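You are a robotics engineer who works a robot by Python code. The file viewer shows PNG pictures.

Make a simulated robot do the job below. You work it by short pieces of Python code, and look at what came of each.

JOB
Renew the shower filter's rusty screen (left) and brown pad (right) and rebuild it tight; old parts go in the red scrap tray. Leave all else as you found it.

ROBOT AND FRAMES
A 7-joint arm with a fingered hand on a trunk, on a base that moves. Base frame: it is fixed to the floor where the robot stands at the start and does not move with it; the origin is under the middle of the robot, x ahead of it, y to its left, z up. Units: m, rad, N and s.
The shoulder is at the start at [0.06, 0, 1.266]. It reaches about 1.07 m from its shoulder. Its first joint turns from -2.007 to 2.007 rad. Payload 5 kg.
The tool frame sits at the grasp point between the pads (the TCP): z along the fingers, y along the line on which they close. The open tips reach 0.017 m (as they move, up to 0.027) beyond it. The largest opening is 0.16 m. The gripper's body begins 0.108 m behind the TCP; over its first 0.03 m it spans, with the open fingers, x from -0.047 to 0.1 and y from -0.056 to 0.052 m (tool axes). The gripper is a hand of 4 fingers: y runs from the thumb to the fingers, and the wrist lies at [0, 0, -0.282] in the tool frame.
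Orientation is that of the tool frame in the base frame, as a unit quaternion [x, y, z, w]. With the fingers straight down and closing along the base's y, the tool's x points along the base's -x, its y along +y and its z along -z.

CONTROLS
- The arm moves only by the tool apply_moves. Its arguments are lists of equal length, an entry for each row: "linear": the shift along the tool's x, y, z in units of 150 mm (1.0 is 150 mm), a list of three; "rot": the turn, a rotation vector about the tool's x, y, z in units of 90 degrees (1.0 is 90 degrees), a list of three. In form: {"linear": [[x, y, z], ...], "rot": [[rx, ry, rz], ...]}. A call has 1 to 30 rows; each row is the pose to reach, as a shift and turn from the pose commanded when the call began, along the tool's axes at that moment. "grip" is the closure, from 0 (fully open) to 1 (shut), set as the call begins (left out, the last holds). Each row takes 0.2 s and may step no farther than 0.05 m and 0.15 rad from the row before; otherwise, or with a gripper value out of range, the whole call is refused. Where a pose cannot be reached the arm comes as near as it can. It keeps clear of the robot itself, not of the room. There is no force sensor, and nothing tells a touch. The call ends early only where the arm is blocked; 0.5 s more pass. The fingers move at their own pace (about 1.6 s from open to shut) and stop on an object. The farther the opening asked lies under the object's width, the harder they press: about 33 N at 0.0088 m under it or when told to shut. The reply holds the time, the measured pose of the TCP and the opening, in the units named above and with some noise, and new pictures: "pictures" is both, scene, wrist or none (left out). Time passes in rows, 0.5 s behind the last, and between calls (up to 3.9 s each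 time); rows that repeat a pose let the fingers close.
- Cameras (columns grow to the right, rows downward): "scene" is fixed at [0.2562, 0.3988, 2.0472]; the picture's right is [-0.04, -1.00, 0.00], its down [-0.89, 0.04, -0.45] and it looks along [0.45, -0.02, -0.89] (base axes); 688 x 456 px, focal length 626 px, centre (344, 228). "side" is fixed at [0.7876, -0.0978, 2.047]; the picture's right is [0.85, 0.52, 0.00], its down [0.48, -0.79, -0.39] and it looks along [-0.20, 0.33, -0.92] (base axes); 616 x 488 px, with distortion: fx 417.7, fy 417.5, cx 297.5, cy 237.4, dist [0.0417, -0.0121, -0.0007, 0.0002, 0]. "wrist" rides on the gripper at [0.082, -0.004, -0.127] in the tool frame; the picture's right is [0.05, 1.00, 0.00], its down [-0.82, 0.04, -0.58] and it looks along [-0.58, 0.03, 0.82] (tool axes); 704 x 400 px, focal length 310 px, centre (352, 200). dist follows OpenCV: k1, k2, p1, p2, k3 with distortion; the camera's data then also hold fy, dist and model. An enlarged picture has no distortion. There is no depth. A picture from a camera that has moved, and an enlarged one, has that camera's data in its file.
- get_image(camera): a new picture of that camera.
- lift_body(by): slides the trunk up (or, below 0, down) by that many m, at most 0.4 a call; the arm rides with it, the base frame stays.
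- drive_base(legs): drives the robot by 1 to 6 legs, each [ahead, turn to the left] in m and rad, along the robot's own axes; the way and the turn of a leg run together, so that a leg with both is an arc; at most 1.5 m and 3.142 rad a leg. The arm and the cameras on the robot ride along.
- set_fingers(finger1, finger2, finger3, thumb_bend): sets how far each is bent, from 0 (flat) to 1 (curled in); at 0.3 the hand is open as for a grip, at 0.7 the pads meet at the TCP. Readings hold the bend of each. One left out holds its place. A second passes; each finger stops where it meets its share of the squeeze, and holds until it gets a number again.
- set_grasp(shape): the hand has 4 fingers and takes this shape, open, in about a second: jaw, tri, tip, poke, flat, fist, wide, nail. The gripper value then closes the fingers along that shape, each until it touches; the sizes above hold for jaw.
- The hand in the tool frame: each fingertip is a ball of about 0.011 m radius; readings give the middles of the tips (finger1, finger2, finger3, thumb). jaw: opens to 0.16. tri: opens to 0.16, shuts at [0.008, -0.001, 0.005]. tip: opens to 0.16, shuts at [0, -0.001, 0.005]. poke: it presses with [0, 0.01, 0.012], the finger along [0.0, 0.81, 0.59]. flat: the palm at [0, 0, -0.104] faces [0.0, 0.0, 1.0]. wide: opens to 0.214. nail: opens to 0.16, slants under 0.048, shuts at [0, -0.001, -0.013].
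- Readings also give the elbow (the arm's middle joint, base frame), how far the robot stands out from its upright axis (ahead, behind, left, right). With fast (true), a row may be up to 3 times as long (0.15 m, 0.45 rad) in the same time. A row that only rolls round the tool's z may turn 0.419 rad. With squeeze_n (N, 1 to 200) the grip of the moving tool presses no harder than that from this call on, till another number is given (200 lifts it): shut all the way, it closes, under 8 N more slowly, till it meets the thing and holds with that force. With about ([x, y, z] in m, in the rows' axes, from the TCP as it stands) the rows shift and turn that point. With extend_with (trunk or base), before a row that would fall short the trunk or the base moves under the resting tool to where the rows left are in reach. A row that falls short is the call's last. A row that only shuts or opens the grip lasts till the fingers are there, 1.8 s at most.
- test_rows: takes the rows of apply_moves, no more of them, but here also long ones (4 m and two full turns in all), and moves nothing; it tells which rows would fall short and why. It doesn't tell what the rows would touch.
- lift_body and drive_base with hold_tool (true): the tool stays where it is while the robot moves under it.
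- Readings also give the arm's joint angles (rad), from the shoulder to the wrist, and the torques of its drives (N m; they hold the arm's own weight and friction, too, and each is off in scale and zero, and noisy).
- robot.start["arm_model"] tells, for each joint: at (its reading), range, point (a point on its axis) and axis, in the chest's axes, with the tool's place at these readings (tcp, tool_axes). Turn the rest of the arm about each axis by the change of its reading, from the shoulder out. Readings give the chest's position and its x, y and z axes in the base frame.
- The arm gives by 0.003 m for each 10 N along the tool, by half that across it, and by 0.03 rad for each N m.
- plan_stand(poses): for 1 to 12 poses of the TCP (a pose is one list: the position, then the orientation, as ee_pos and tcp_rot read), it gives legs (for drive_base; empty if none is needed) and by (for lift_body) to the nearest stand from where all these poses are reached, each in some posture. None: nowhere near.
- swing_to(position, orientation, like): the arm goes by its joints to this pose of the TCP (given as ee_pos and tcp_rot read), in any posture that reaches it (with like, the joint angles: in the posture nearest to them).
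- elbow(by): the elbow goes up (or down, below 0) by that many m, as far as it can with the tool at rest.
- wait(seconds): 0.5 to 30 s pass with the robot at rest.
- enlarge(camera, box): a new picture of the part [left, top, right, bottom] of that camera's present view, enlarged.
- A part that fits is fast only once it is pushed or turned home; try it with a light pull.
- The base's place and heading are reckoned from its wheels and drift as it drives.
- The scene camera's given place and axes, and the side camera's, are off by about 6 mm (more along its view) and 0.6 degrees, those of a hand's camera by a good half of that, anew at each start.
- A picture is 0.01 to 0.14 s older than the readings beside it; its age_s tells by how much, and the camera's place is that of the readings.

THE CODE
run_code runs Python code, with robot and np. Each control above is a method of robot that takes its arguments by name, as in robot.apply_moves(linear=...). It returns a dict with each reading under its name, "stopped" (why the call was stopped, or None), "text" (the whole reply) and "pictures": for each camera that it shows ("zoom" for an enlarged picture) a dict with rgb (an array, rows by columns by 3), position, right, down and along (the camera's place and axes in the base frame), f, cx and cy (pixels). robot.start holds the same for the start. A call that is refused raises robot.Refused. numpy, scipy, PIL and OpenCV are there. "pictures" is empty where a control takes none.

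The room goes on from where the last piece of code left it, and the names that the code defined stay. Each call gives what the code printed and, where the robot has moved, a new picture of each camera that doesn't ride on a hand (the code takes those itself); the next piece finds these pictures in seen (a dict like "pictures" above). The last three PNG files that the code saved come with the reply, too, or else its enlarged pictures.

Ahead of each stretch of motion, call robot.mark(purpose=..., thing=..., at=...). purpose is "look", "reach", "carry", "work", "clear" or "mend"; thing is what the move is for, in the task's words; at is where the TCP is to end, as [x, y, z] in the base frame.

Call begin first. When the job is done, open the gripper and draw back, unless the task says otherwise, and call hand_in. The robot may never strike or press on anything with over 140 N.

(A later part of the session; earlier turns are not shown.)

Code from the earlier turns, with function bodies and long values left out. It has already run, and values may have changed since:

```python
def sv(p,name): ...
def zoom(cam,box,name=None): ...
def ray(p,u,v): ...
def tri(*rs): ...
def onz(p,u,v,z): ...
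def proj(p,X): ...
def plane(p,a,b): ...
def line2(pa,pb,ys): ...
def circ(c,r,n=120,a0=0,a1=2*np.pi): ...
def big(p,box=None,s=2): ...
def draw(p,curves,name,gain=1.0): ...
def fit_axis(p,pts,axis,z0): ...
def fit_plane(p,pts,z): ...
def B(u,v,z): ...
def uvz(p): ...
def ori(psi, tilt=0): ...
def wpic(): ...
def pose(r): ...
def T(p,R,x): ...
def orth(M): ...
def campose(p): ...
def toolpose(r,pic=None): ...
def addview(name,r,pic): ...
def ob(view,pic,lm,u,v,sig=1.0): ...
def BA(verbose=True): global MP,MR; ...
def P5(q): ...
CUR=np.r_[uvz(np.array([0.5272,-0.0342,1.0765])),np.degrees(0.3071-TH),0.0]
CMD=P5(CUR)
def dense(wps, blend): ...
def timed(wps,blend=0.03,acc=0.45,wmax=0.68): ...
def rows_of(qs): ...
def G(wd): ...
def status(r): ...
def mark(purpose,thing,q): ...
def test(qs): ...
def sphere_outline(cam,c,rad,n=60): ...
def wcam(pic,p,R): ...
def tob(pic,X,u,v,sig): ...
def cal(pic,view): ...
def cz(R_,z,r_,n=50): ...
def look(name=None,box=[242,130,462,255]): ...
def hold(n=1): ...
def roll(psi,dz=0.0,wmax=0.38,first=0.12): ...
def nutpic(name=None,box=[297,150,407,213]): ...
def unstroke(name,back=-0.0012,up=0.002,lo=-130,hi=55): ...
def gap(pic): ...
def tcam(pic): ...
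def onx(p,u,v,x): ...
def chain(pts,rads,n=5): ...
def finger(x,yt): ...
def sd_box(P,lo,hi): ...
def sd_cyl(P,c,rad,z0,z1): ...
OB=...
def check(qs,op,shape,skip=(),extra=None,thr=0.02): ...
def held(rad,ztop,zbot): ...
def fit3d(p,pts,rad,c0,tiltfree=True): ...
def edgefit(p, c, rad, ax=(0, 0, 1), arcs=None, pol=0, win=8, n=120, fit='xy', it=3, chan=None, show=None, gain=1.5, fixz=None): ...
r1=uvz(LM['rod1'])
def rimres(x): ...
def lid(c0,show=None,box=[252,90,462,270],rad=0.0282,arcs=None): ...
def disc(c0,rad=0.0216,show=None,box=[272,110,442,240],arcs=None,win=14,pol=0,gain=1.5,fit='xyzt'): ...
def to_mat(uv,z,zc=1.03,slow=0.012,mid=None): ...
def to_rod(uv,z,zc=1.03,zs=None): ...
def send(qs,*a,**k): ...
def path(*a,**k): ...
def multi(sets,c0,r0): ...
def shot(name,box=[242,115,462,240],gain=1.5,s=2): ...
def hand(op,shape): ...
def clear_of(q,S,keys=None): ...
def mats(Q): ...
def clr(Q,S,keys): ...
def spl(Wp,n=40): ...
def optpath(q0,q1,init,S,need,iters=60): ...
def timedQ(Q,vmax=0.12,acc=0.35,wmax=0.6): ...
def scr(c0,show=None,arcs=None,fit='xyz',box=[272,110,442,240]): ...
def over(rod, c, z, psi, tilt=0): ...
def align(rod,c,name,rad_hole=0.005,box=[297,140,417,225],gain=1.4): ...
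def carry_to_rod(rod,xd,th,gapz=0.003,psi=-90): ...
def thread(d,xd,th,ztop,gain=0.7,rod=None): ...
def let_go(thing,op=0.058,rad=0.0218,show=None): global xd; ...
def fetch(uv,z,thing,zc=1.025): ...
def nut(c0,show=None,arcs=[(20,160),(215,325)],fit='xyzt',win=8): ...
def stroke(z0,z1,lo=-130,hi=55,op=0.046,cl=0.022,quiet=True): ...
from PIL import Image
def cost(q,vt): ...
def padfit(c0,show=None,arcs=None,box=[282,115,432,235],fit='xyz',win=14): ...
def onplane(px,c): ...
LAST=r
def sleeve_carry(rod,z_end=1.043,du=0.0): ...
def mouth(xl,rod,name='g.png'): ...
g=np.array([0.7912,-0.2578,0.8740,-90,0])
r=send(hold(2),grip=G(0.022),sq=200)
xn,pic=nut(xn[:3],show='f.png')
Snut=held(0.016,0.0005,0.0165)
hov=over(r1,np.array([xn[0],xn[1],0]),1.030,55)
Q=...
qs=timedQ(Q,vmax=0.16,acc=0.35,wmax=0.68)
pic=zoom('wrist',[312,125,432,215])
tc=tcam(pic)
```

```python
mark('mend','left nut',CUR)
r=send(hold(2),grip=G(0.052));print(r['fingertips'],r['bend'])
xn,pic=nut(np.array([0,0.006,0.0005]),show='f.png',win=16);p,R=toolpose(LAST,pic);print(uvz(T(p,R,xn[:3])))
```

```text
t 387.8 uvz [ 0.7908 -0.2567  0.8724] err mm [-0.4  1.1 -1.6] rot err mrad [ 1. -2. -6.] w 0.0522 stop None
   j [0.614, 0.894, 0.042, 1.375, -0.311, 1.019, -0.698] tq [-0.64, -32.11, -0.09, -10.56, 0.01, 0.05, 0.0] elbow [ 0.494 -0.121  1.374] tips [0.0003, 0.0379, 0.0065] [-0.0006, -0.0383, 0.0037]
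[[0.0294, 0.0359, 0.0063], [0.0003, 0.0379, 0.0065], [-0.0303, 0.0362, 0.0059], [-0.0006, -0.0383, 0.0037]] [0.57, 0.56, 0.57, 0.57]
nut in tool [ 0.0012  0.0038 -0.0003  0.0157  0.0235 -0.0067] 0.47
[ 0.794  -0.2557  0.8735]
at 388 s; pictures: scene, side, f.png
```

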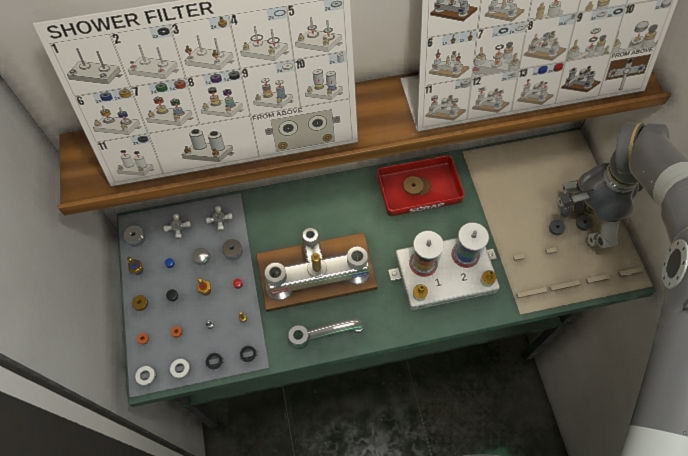

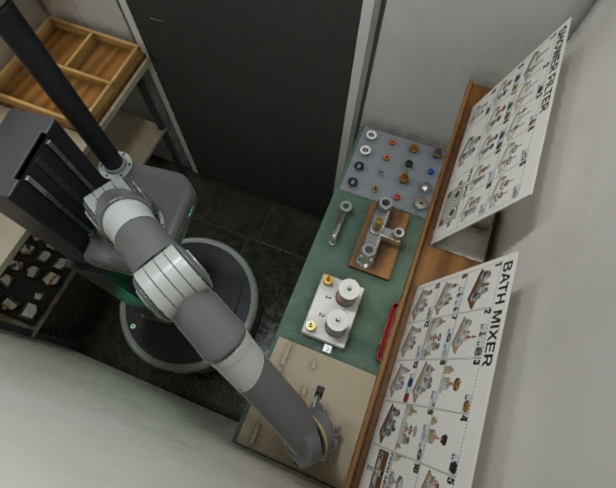

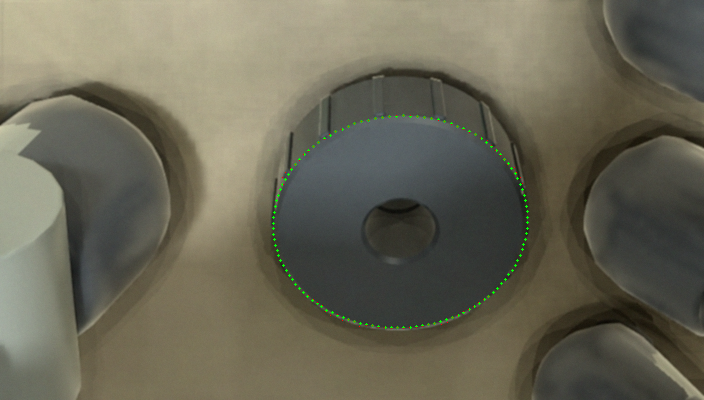

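```python
g=CUR+np.array([0.003,0.0006,0.0006,0,0])
r=send([0.5*(CUR+g),g],grip=G(0.042),sq=6,quiet=True)
xn,pic=nut(np.array([0,0.001,0.0005]),show='g.png',win=12)
r=send(hold(2),grip=G(0.025),sq=6);print(r['fingertips'],r['bend'])
xn,pic=nut(xn[:3]+[0,0.001,0],show='f.png',win=14,arcs=[(35,145),(215,325)])
```

```text
nut in tool [0.0009 0.001  0.0003 0.0157 0.0226 0.0028] 0.26
t 390.0 uvz [ 0.793  -0.2563  0.8734] err mm [-1.2  0.9 -1.2] rot err mrad [ 1. -2. -6.] w 0.0277 stop None
   j [0.613, 0.899, 0.042, 1.363, -0.312, 1.028, -0.698] tq [-0.24, -32.42, 0.29, -10.53, 0.05, 0.01, -0.02] elbow [ 0.493 -0.122  1.375] tips [-0.0002, 0.0253, 0.0065] [-0.0002, -0.0251, 0.003]
[[0.0308, 0.0232, 0.0064], [-0.0002, 0.0253, 0.0065], [-0.0301, 0.0213, 0.0059], [-0.0002, -0.0251, 0.003]] [0.64, 0.62, 0.64, 0.63]
nut in tool [ 0.0005  0.0019  0.0007  0.0157  0.0058 -0.0319] 0.25
at 390 s; pictures: scene, side, g.png, f.png
```

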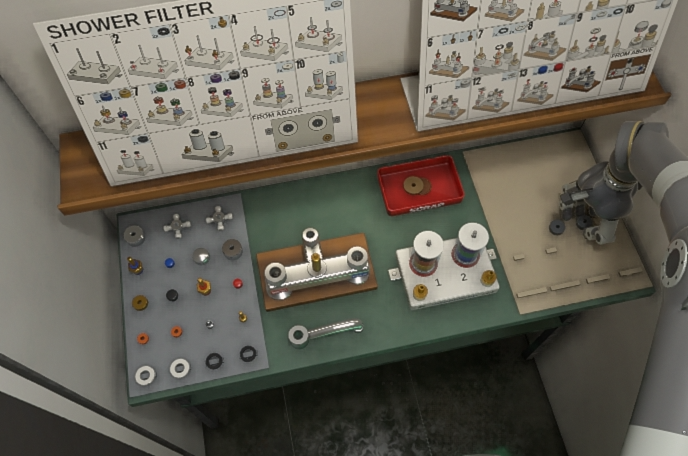

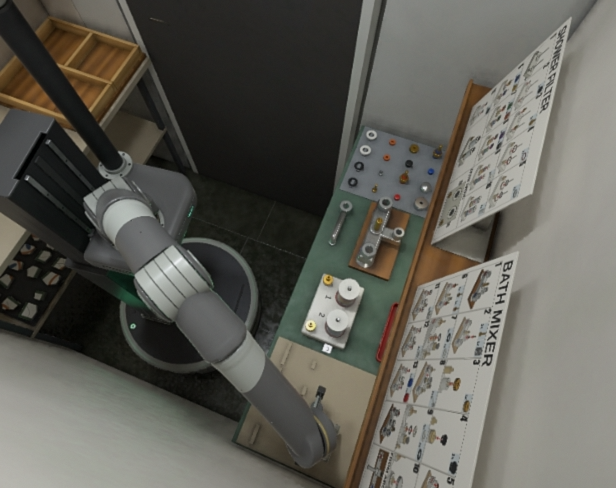

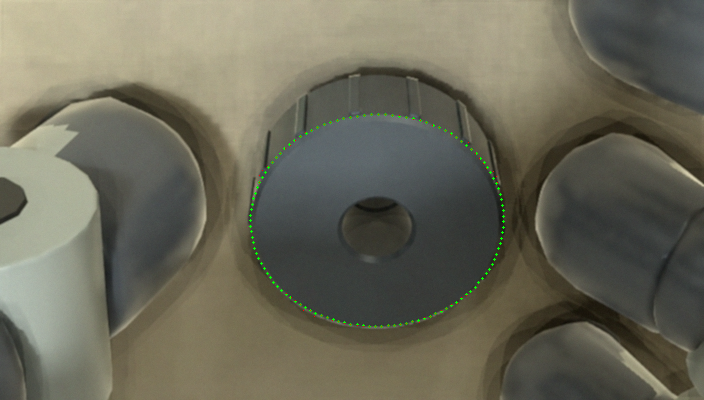

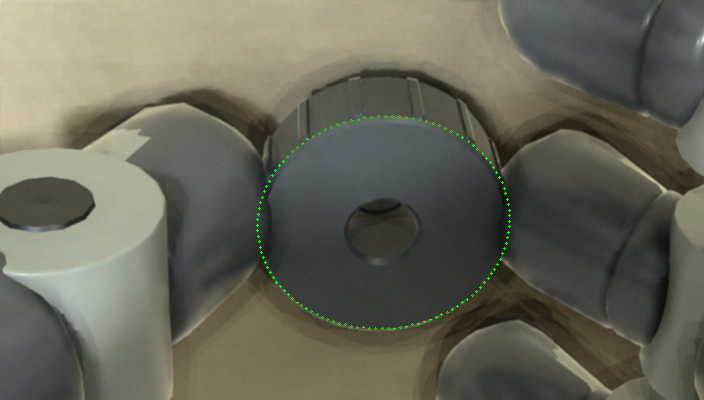

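```python
hov=np.array(over(r1,np.array([xn[0],xn[1]-0.0004,0]),1.030,55));print(hov)
Q=spl([CUR,[CUR[0]-0.0008,CUR[1]+0.001,0.905,-88,0],[0.786,-0.235,0.965,-70,0],[0.777,-0.15,1.02,-35,0],[0.772,-0.04,1.036,5,0],[0.771,0.06,1.036,38,0],hov],100)
Q[:,3]=np.maximum(Q[:,3],-90)
qs=timedQ(Q,vmax=0.16,acc=0.3,wmax=0.68);check(qs,0.03,'jaw',extra=Snut,thr=0.025)
mark('carry','left nut',[hov[0],hov[1],0.9945]);r=send(qs);print(r['fingertips'])
xn,pic=nut(xn[:3],show='f.png',win=10,arcs=[(35,145),(215,325)])
pic=zoom('wrist',[292,110,422,200]);p,R=toolpose(LAST,pic);rt=R.inv().apply(B(*r1)-p);print(rt)
t=np.linspace(0,2*np.pi,60);cc=lambda c_,r_: c_+r_*np.stack([np.cos(t),np.sin(t),0*t],1)
draw(tcam(big(pic)),[cc(rt,0.003),cc(rt+[0,0,0.0155],0.005),cc(rt+[0,0,0.0155],0.0282)],'g.png',1.2)
```

```text
[ 0.7719  0.1033  1.03   55.      0.    ]
clear mm {'shelf': (20.6, [0.0, 0.0, -0.282]), 'mat': (5.6, [0.0, 0.026, 0.006]), 'nutm2': (13.6, [0.03, 0.026, 0.006])}
t 395.1 uvz [0.7723 0.1035 1.0286] err mm [ 0.4  0.2 -1.4] rot err mrad [ 2. -4.  1.] w 0.0268 stop None
   j [0.476, 0.579, 0.644, 1.634, -0.73, 1.243, -2.459] tq [0.48, -25.39, 4.43, -10.46, 0.09, 0.04, 0.01] elbow [ 0.438 -0.032  1.473] tips [-0.0002, 0.0253, 0.0065] [-0.0002, -0.0251, 0.003]
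[[0.0298, 0.022, 0.0056], [-0.0002, 0.0253, 0.0065], [-0.0297, 0.0213, 0.0063], [-0.0002, -0.0251, 0.003]]
nut in tool [ 0.0012  0.0016 -0.0006  0.0157  0.0242 -0.0504] 0.28
[0.0013 0.0022 0.0418]
at 395 s; pictures: scene, side, f.png, g.png
```

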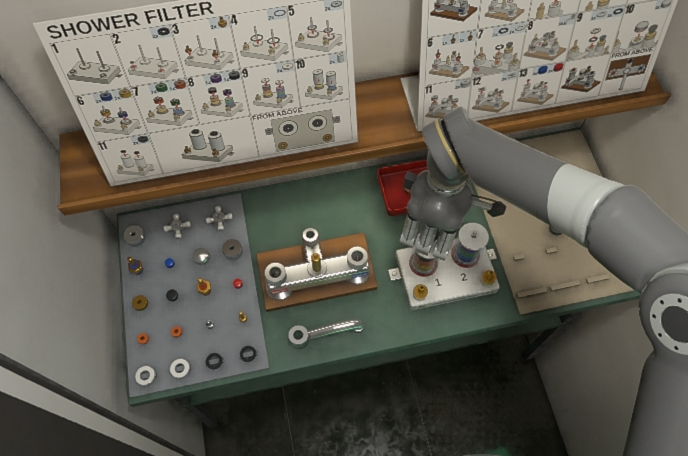

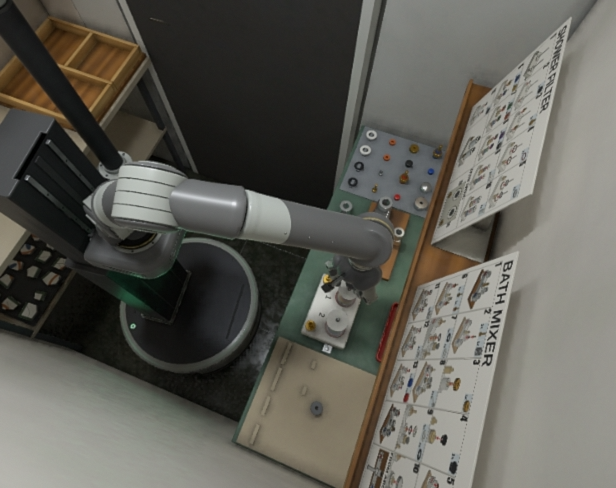

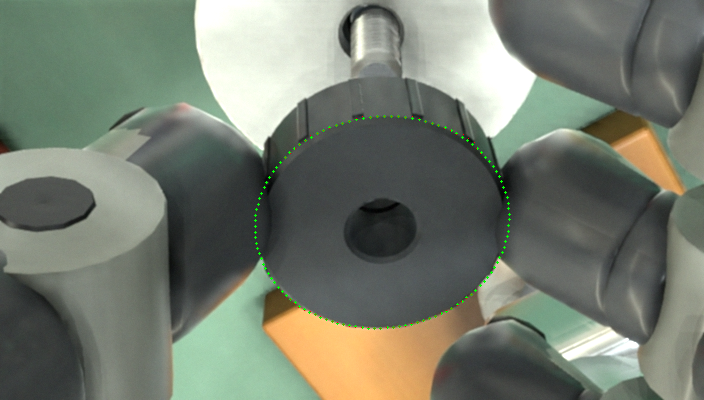

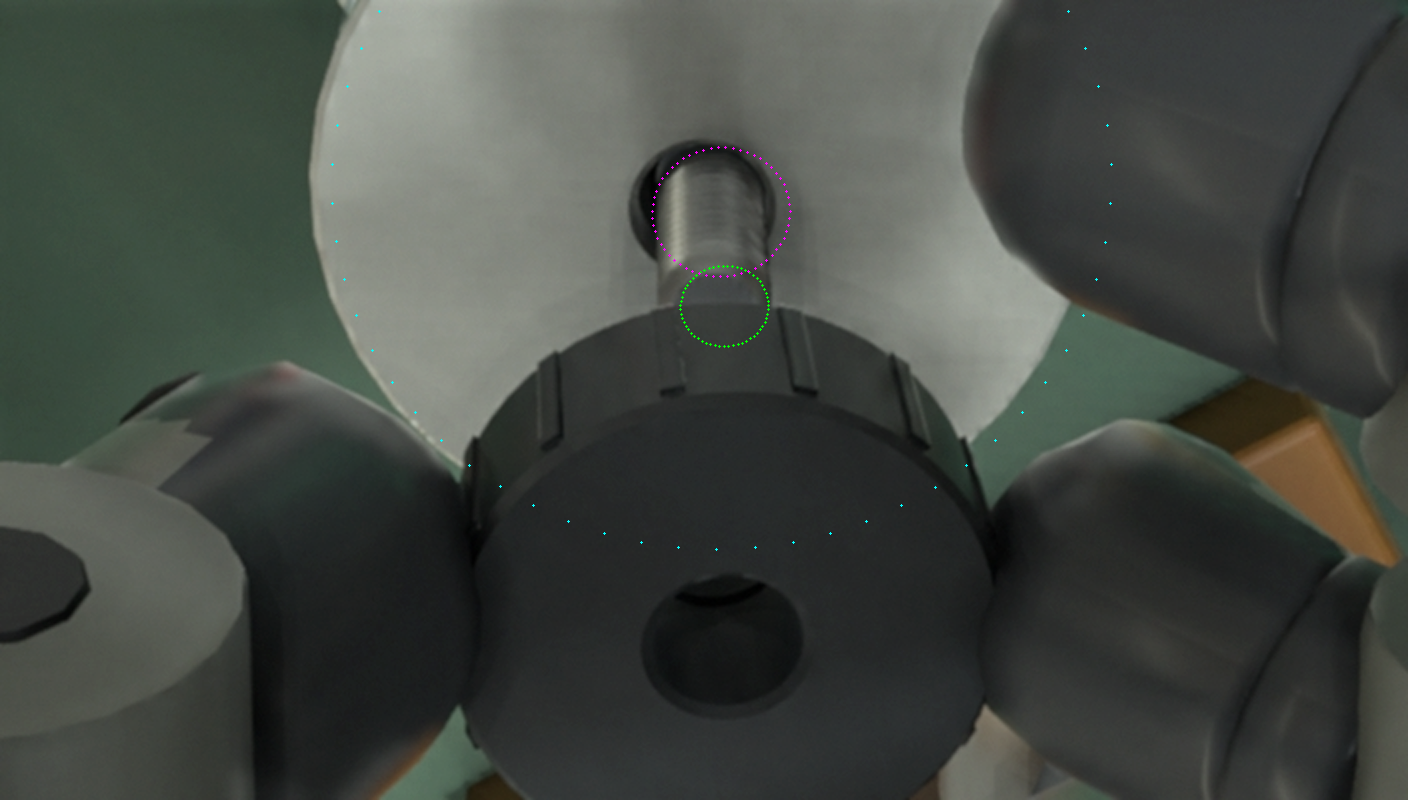

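```python
u0,v0=CUR[:2]
qs=path(([u0,v0,1.008,55,0],0.06,0.001),([u0,v0,0.9950,55,0],0.02));print(len(qs))
r=send(qs);print(r['fingertips'])
xn,pic=nut(xn[:3],show='f.png',win=10,arcs=[(35,145),(215,325)]);p,R=toolpose(LAST,pic);print(uvz(T(p,R,xn[:3])))
pn=nutpic('z.png');print(gap(pn))
```

```text
6
t 396.7 uvz [0.772  0.102  0.9934] err mm [ 0.2 -1.3 -1.6] rot err mrad [ 3. -1. -4.] w 0.0273 stop None
   j [0.464, 0.625, 0.625, 1.665, -0.737, 1.161, -2.407] tq [-1.87, -24.22, 5.96, -10.86, 0.33, -0.5, -0.02] elbow [ 0.451 -0.029  1.461] tips [0.0003, 0.0244, 0.007] [-0.0002, -0.0251, 0.003]
[[0.0298, 0.022, 0.0056], [0.0003, 0.0244, 0.007], [-0.0297, 0.0213, 0.0063], [-0.0002, -0.0251, 0.003]]
nut in tool [ 0.0043  0.0011 -0.0072  0.0157  0.0157 -0.0064] 0.56
[0.7687 0.1001 1.0004]
(172, 209, 381, 400)
at 397 s; pictures: scene, side, f.png, z.png
```

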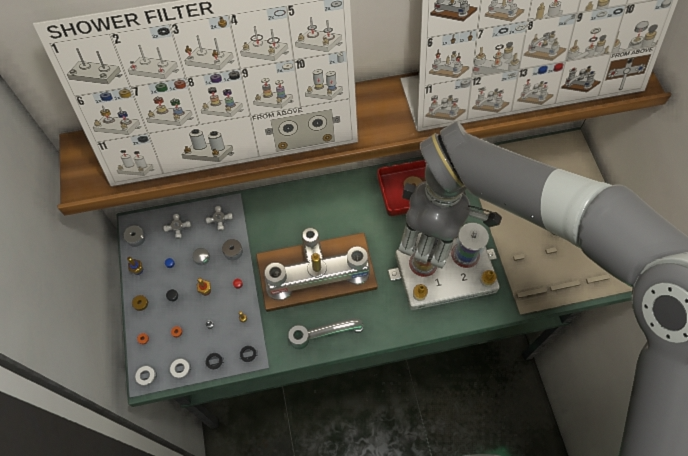

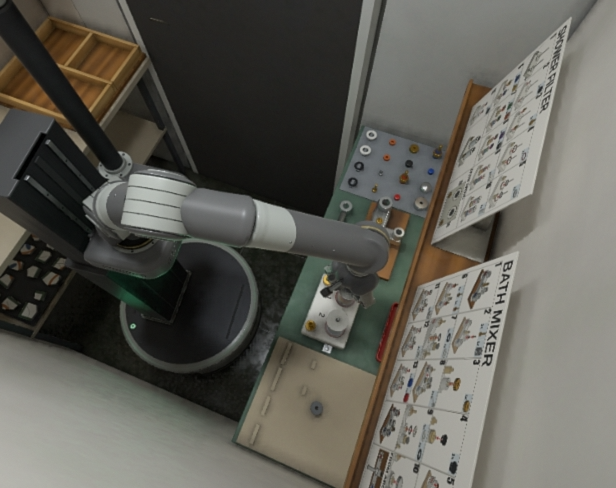

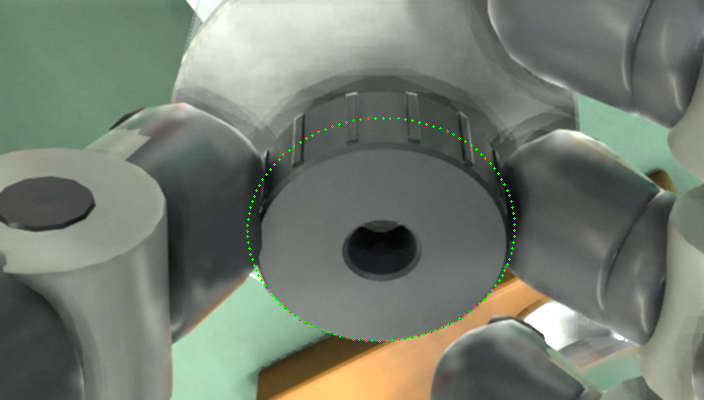

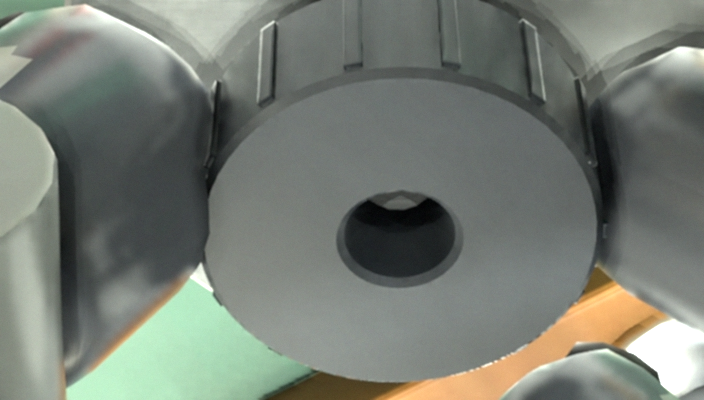

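```python
pic=zoom('wrist',[292,130,422,215]);tc=tcam(pic);p,R=toolpose(LAST,pic)
x,e=edgefit(tc,np.array([-0.0005,0.0013,-0.002]),0.0157,ax=(0.08,0,1),fit='xyzt',win=8,arcs=[(35,145),(215,325)]);ax=np.array([0.08+x[4],x[5],1])
x,e=edgefit(tc,x[:3],0.0157,ax=ax,fit='xyzt',win=4,arcs=[(25,155),(205,335)],show='f.png',gain=1.5);print(x,e,ax+[x[4],x[5],0],uvz(T(p,R,x[:3])))
Image.fromarray(np.clip(big(pic)['rgb']*1.6,0,255).astype(np.uint8)).save('z.png')
print('rod in tool',R.inv().apply(B(*r1)-p))
zoom('scene',[400,225,450,275],'s.png')
```

```text
[-0.0024  0.0014  0.0003  0.0157  0.0224 -0.0023] 0.7170954705070026 [0.0888 0.0174 1.    ] [0.7724 0.1058 0.9929]
rod in tool [0.0004 0.0018 0.0057]
at 397 s; pictures: f.png, z.png, s.png
```

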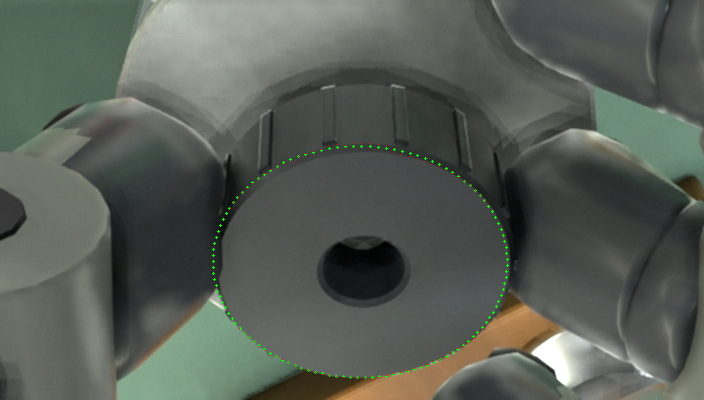

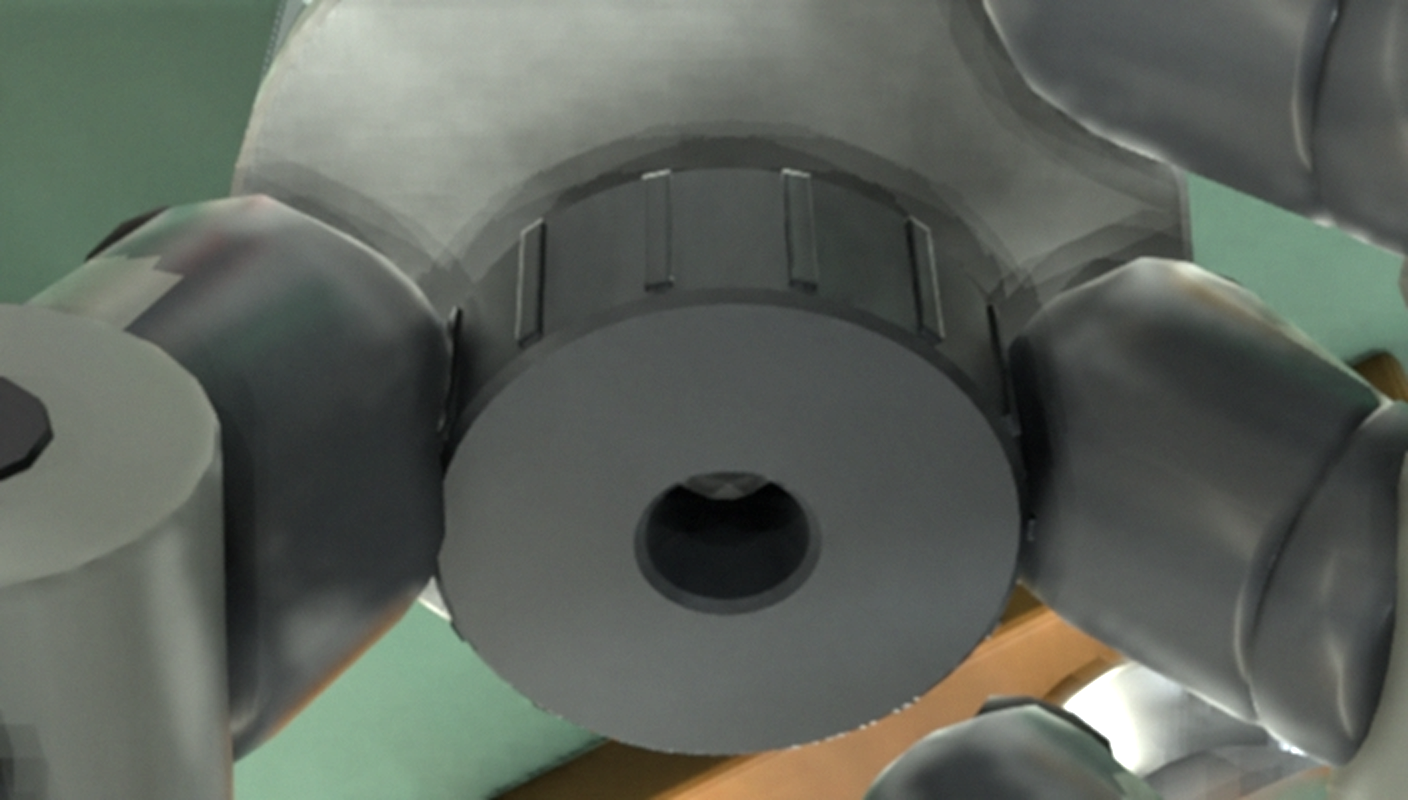

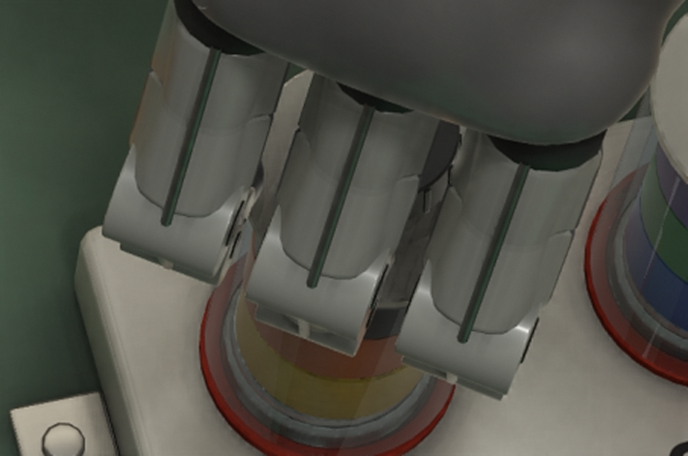

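```python
mark('work','left nut',[r1[0],r1[1],0.9965])
g=np.array([r1[0]+0.0006,r1[1]-0.0003,0.9972,55,0])
r=send([CUR.copy(),g],grip=G(0.044))
def nutfit(c0,show='f.png',tx=0.0):
    pic=zoom('wrist',[292,130,422,215]);tc=tcam(pic);p,R=toolpose(LAST,pic)
    x,e=edgefit(tc,np.array(c0),0.0157,ax=(tx,0,1),fit='xyzt',win=12,arcs=[(170,359),(0,10),(50,130)]);ax=np.array([tx+x[4],x[5],1])
    x,e=edgefit(tc,x[:3],0.0157,ax=ax,fit='xyzt',win=4,show=show,gain=1.5);print('nut',np.round(x[:3],4),round(e,2),np.round(ax+[x[4],x[5],0],3),uvz(T(p,R,x[:3])));return x
xn=nutfit([0.0005,0.001,0.0]);pn=nutpic('z.png');print(gap(pn))
```

```text
t 398.3 uvz [0.77   0.1048 0.9944] err mm [-1.   1.3 -2.8] rot err mrad [ 3. -3. -1.] w 0.044 stop None
   j [0.466, 0.62, 0.627, 1.665, -0.735, 1.162, -2.407] tq [0.29, -25.04, 5.02, -10.66, 0.05, 0.18, -0.02] elbow [ 0.448 -0.03   1.461] tips [0.0002, 0.0335, 0.007] [0.0002, -0.035, 0.0039]
nut [0.001  0.0002 0.0014] 0.88 [0.01  0.057 1.   ] [0.7704 0.1037 0.9936]
(165, 185, 350, 386)
at 398 s; pictures: scene, side, f.png, z.png
```

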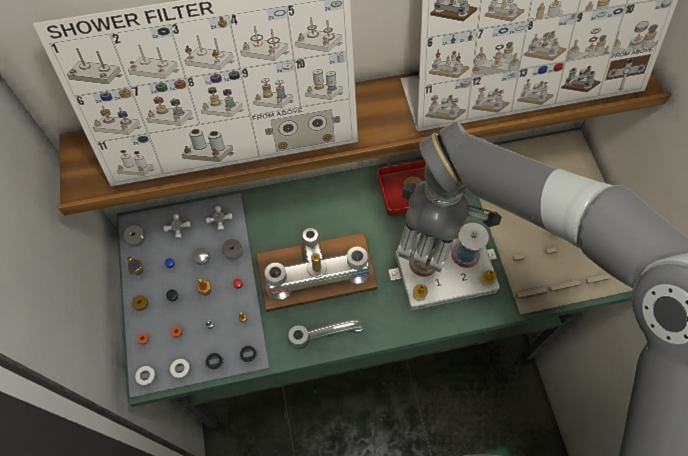

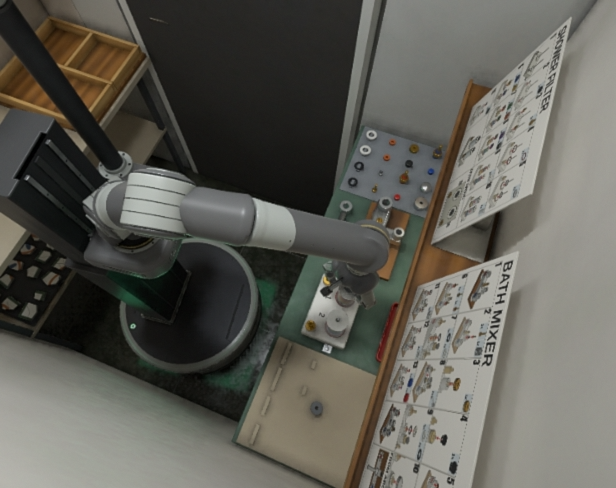

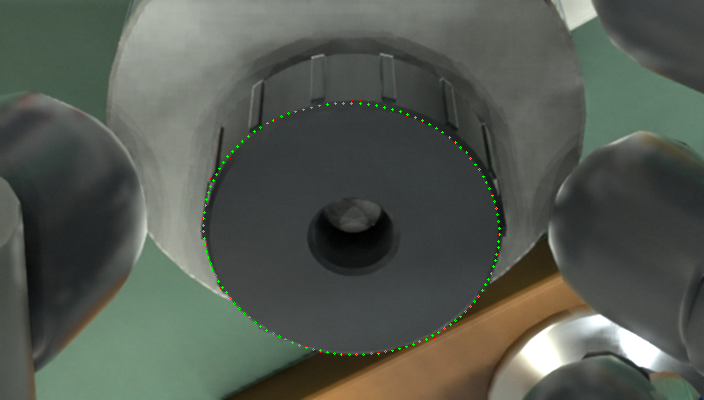

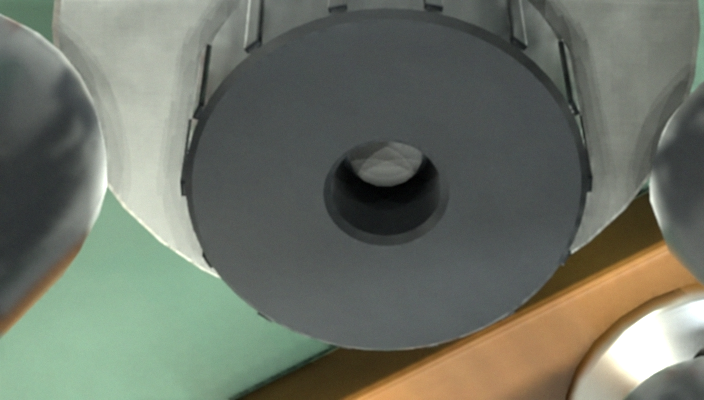

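```python
def rollto(psi,z,uv=None,first=0.12):
    qs=roll(psi,dz=z-CUR[2],first=first)
    if uv is not None:
        f=np.array([(q[3]-CUR[3])/(psi-CUR[3]) for q in qs])
        qs=[np.r_[CUR[:2]+(np.array(uv)-CUR[:2])*x,q[2:]] for q,x in zip(qs,f)]
    return qs
mark('work','left nut',[r1[0],r1[1],0.9915])
r=send(hold(1)+rollto(-130,0.9950),grip=G(0.024),sq=12);print(r['fingertips'])
xn=nutfit([0.0005,0.002,0.0015]);pn=nutpic('z.png');print(gap(pn))
```

```text
t 402.0 uvz [0.7699 0.1048 0.9941] err mm [-1.1  1.3 -0.9] rot err mrad [ 2.  1. -8.] w 0.0241 stop None
   j [-0.012, 0.538, -0.019, 1.669, -0.281, 1.096, 0.531] tq [-0.2, -25.6, -0.93, -11.73, -0.08, -0.95, 0.0] elbow [0.433 0.061 1.476] tips [0.0004, 0.0247, 0.0059] [-0.0002, -0.025, 0.0038]
[[0.03, 0.0188, 0.0055], [0.0004, 0.0247, 0.0059], [-0.0301, 0.02, 0.0062], [-0.0002, -0.025, 0.0038]]
nut [0.0002 0.0009 0.0011] 0.71 [0.018 0.043 1.   ] [0.7698 0.1041 0.9938]
(159, 201, 360, 394)
at 402 s; pictures: scene, side, f.png, z.png
```

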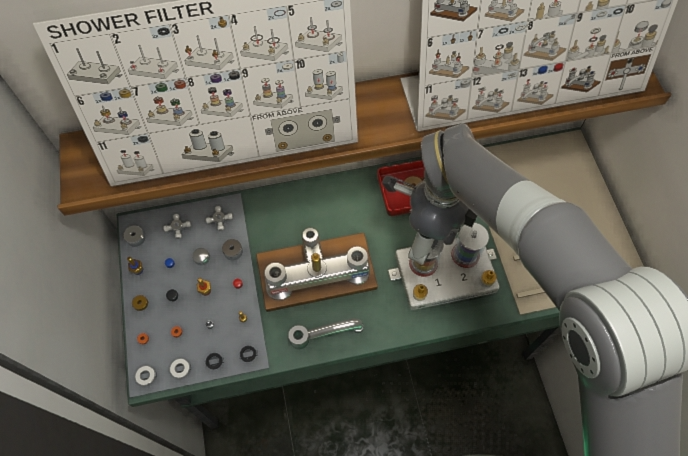

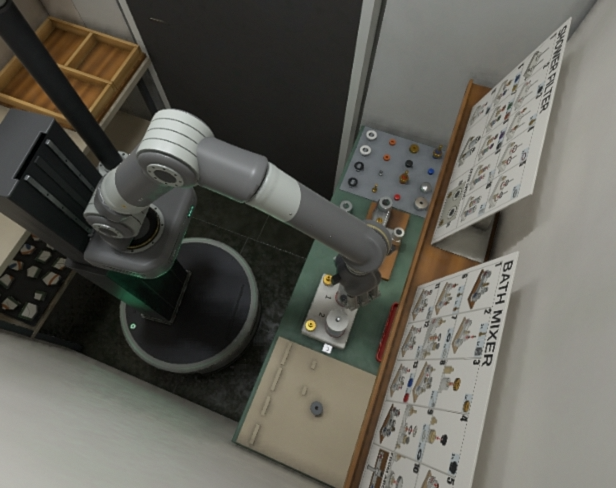

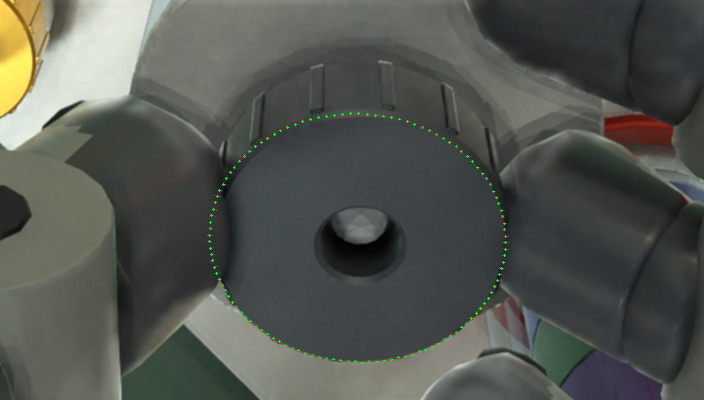

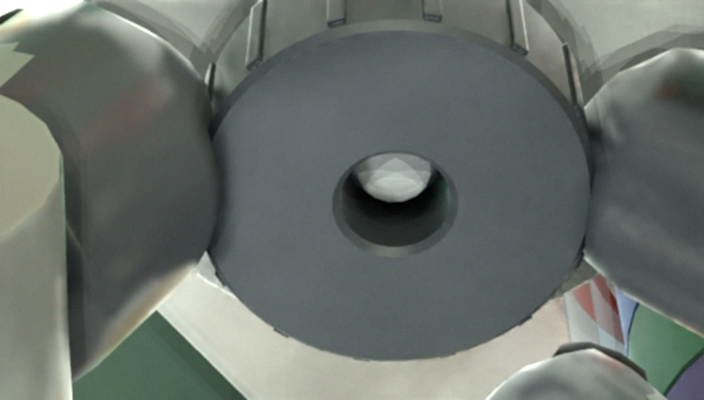

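```python
def tstroke(z0,z1,sq=12,cl=0.024,lo=-130,name='z.png',op=0.046):
    send(hold(1)+rollto(55,z0),grip=G(op),quiet=True)
    r=send(hold(1)+rollto(lo,z1),grip=G(cl),sq=sq,quiet=True)
    pn=nutpic(name);p,R=pose(r)
    print('t',r['time_s'],'gap',gap(pn),'w',r['grip_width'],'tq',r['joint torques'],'err',np.round(uvz(p-CMD[0])*1000,1),'rot',np.round(uvz((R*CMD[1].inv()).as_rotvec())*1000));return pn
for i,(z0,z1) in enumerate(((0.9955,0.9945),(0.9948,0.9938),(0.9941,0.9931))):
    pn=tstroke(z0,z1,name=f'n{i}.png')
```

```text
t 409.4 gap (154, 205, 359, 382) w 0.0259 tq [0.34, -26.42, -0.55, -12.81, -0.13, -0.72, -0.01] err [-0.   0.1 -0.5] rot [-1. -3. -1.]
t 416.5 gap (151, 209, 360, 390) w 0.0252 tq [-0.33, -26.89, -2.06, -12.23, -0.28, -0.84, 0.0] err [ 0.1  0.8 -0.8] rot [ 2.  1. -5.]
t 424.0 gap (148, 212, 360, 382) w 0.0243 tq [-0.99, -26.82, -0.88, -11.5, -0.08, -0.48, 0.0] err [-0.7 -1.4 -1.1] rot [-1.  2.  0.]
at 424 s; pictures: scene, side, n0.png, n1.png, n2.png
```

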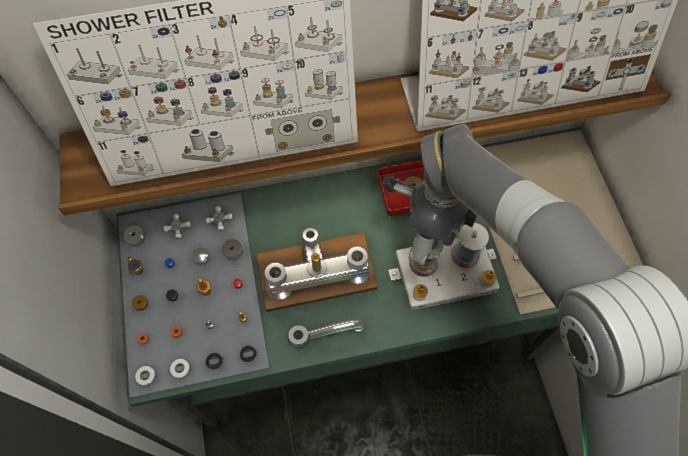

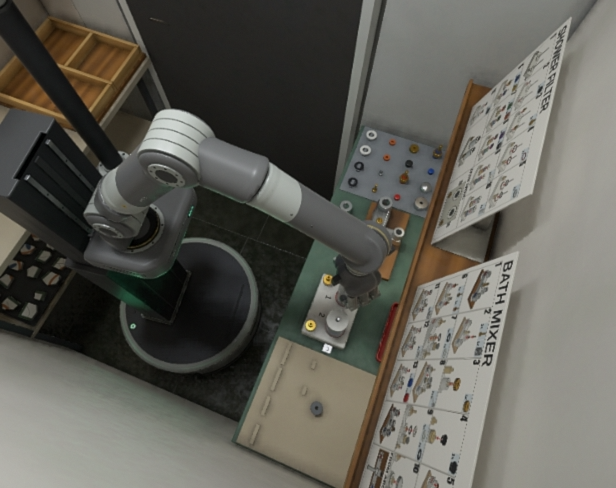

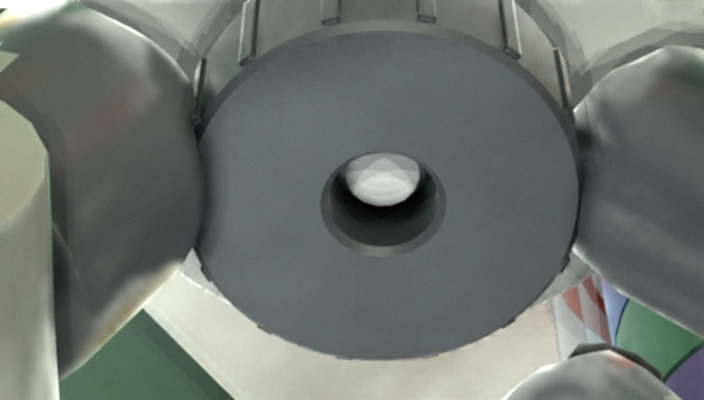

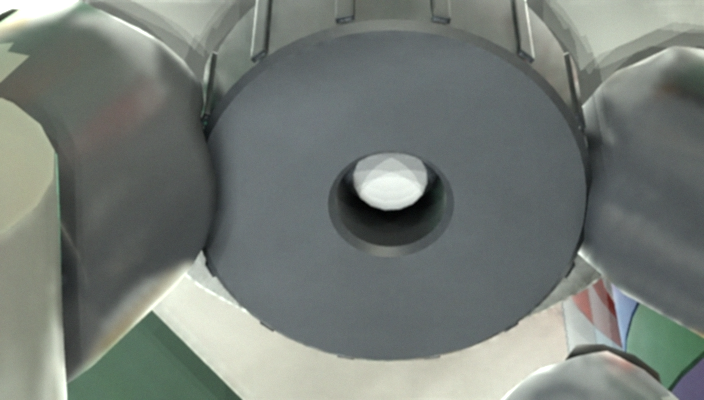

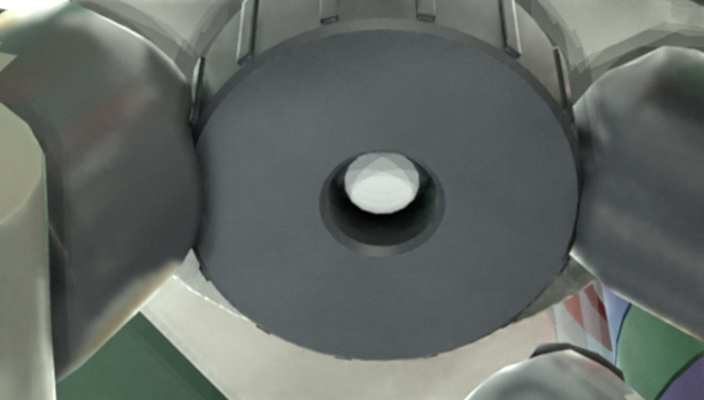

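```python
for i,(z0,z1) in enumerate(((0.9936,0.9928),(0.9931,0.9923))):
    pn=tstroke(z0,z1,sq=200,cl=0.022,name=f'n{i}.png')
```

```text
t 431.0 gap (142, 220, 362, 397) w 0.0242 tq [-0.6, -26.89, -1.35, -13.69, 0.04, -1.11, 0.02] err [-1.6  1.2  0.2] rot [ 3. -3. -3.]
t 438.0 gap (138, 216, 354, 406) w 0.0239 tq [0.29, -26.49, -1.67, -13.61, -0.26, -1.2, -0.03] err [-2.9  1.3 -0.9] rot [3. 3. 2.]
at 438 s; pictures: scene, side, n0.png, n1.png
```

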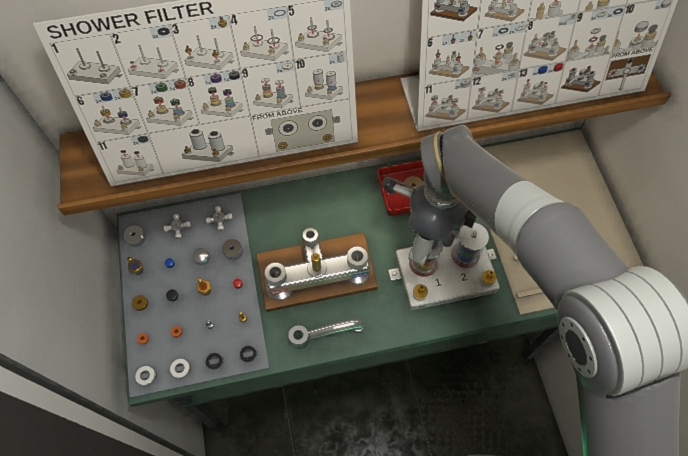

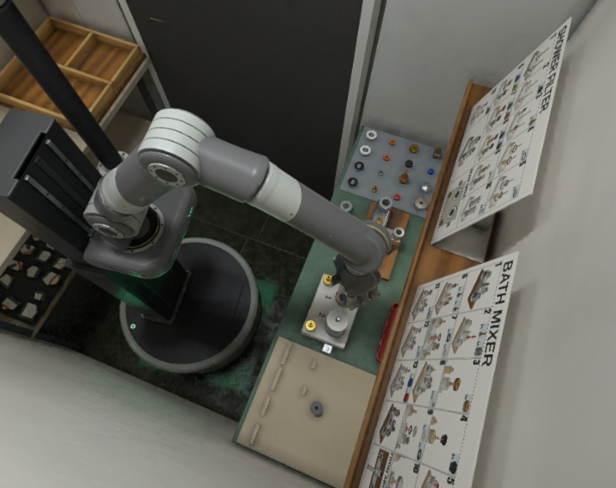

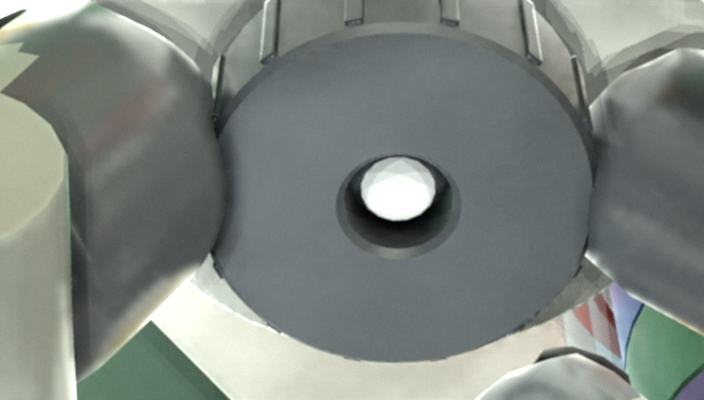

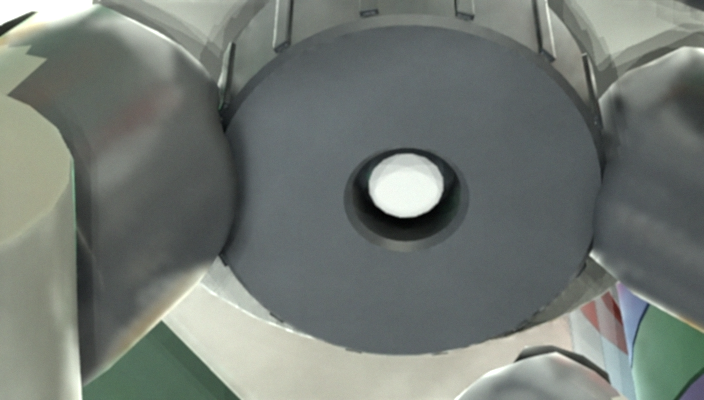

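```python
pn=tstroke(0.9927,0.9920,sq=200,cl=0.022,name='n0.png')
```

```text
t 445.3 gap (134, 218, 352, 388) w 0.0238 tq [0.38, -25.78, -2.34, -11.86, -0.34, -0.76, -0.01] err [-0.9  1.  -2.1] rot [ 3.  3. -3.]
at 445 s; pictures: scene, side, n0.png
```

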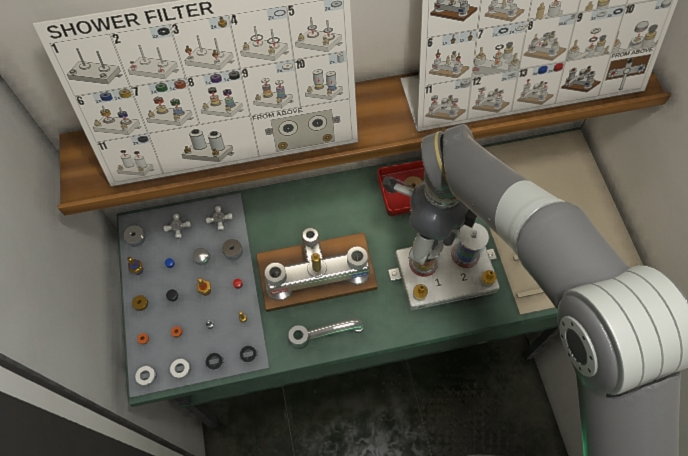

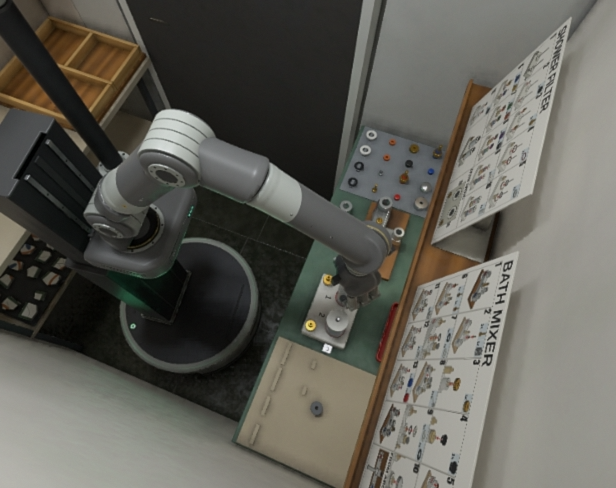

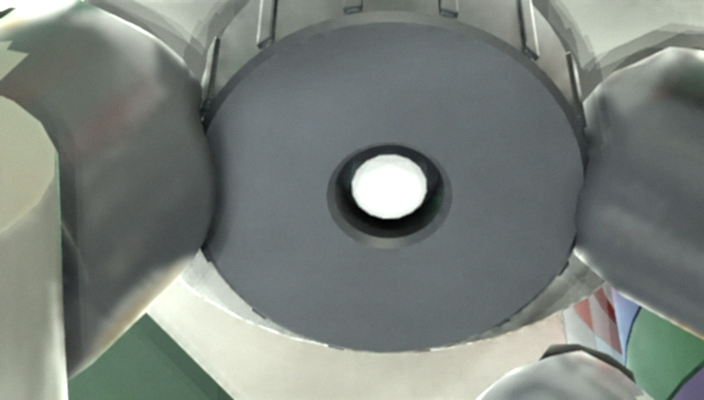

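```python
def feel(psi,z,name=None,**kw):
    r=send((hold(1) if kw else [])+rollto(psi,z),quiet=True,**kw);pn=nutpic(name);p,R=pose(r)
    print('psi',psi,'t',r['time_s'],'gap',gap(pn),'w',r['grip_width'],'tq',r['joint torques'],'err',np.round(uvz(p-CMD[0])*1000,1),'rot',np.round(uvz((R*CMD[1].inv()).as_rotvec())*1000),np.round(np.array(r['fingertips'])[[1,3]],4).tolist());return r
send(hold(1)+rollto(55,0.9928),grip=G(0.046),quiet=True)
print(gap(nutpic('n0.png')))
r=feel(-40,0.9925,'n1.png',grip=G(0.022),sq=200)
if abs(r['joint torques'][6])<0.25: r=feel(-130,0.9923,'n2.png')
```

```text
(134, 221, 355, 390)
psi -40 t 451.6 gap (137, 217, 354, 396) w 0.0247 tq [-1.19, -27.97, 3.31, -12.98, 0.42, -0.92, -0.09] err [ 0.2 -0.7 -0.5] rot [ 3.  5. -5.] [[0.0002, 0.0255, 0.0067], [0.0003, -0.0245, 0.0036]]
psi -130 t 453.2 gap (129, 225, 354, 392) w 0.024 tq [-0.44, -27.06, -1.38, -12.33, 0.18, -0.76, 0.0] err [-1.6  1.2 -0.8] rot [ 4. -1. -3.] [[0.0002, 0.0255, 0.0067], [0.0001, -0.0251, 0.0046]]
at 453 s; pictures: scene, side, n0.png, n1.png, n2.png
```

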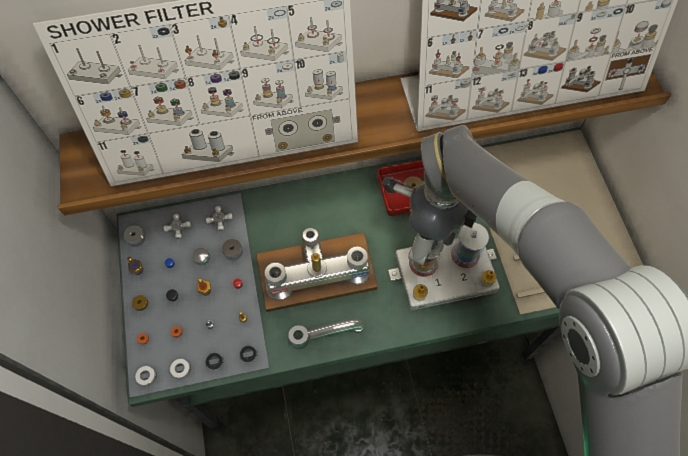

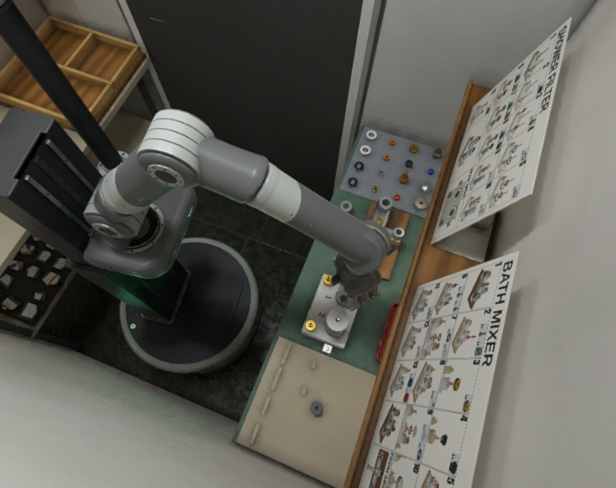

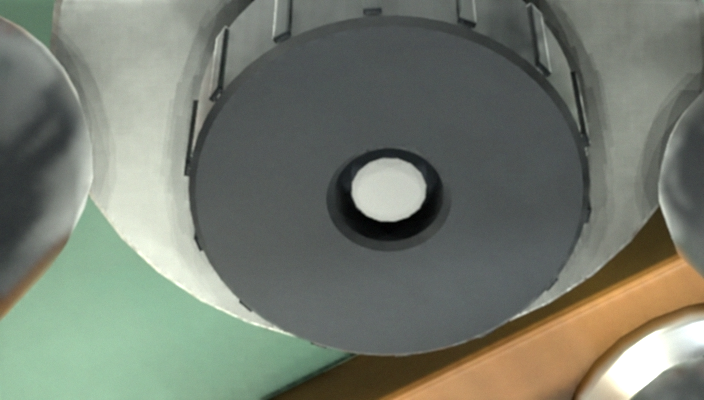

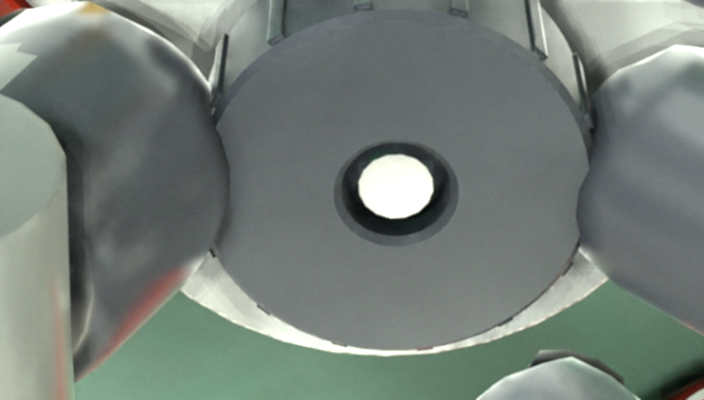

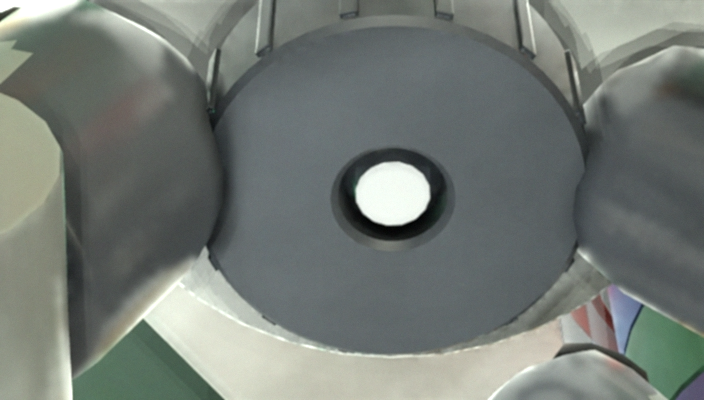

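```python
send(hold(1)+rollto(55,0.9928),grip=G(0.046),quiet=True)
print(gap(nutpic('n0.png')))
r=feel(-5,0.9925,'n1.png',grip=G(0.022),sq=200)
if abs(r['joint torques'][6])<0.2: r=feel(-65,0.9924,'n2.png')
```

```text
(132, 212, 344, 394)
psi -5 t 459.2 gap (140, 191, 331, 382) w 0.0243 tq [-2.81, -25.55, 5.24, -8.99, 1.41, 0.97, 0.02] err [ 1.2 -1.8 -0.1] rot [-4. -1.  1.] [[0.0006, 0.0255, 0.008], [0.0002, -0.024, 0.0046]]
psi -65 t 460.7 gap (210, 166, 376, 398) w 0.0236 tq [-6.36, -26.21, 6.15, -10.86, 2.21, 0.43, 0.19] err [ 0.4 -4.6 -1.1] rot [-2.  4.  3.] [[0.0006, 0.0255, 0.008], [0.0002, -0.024, 0.0046]]
at 461 s; pictures: scene, side, n0.png, n1.png, n2.png
```

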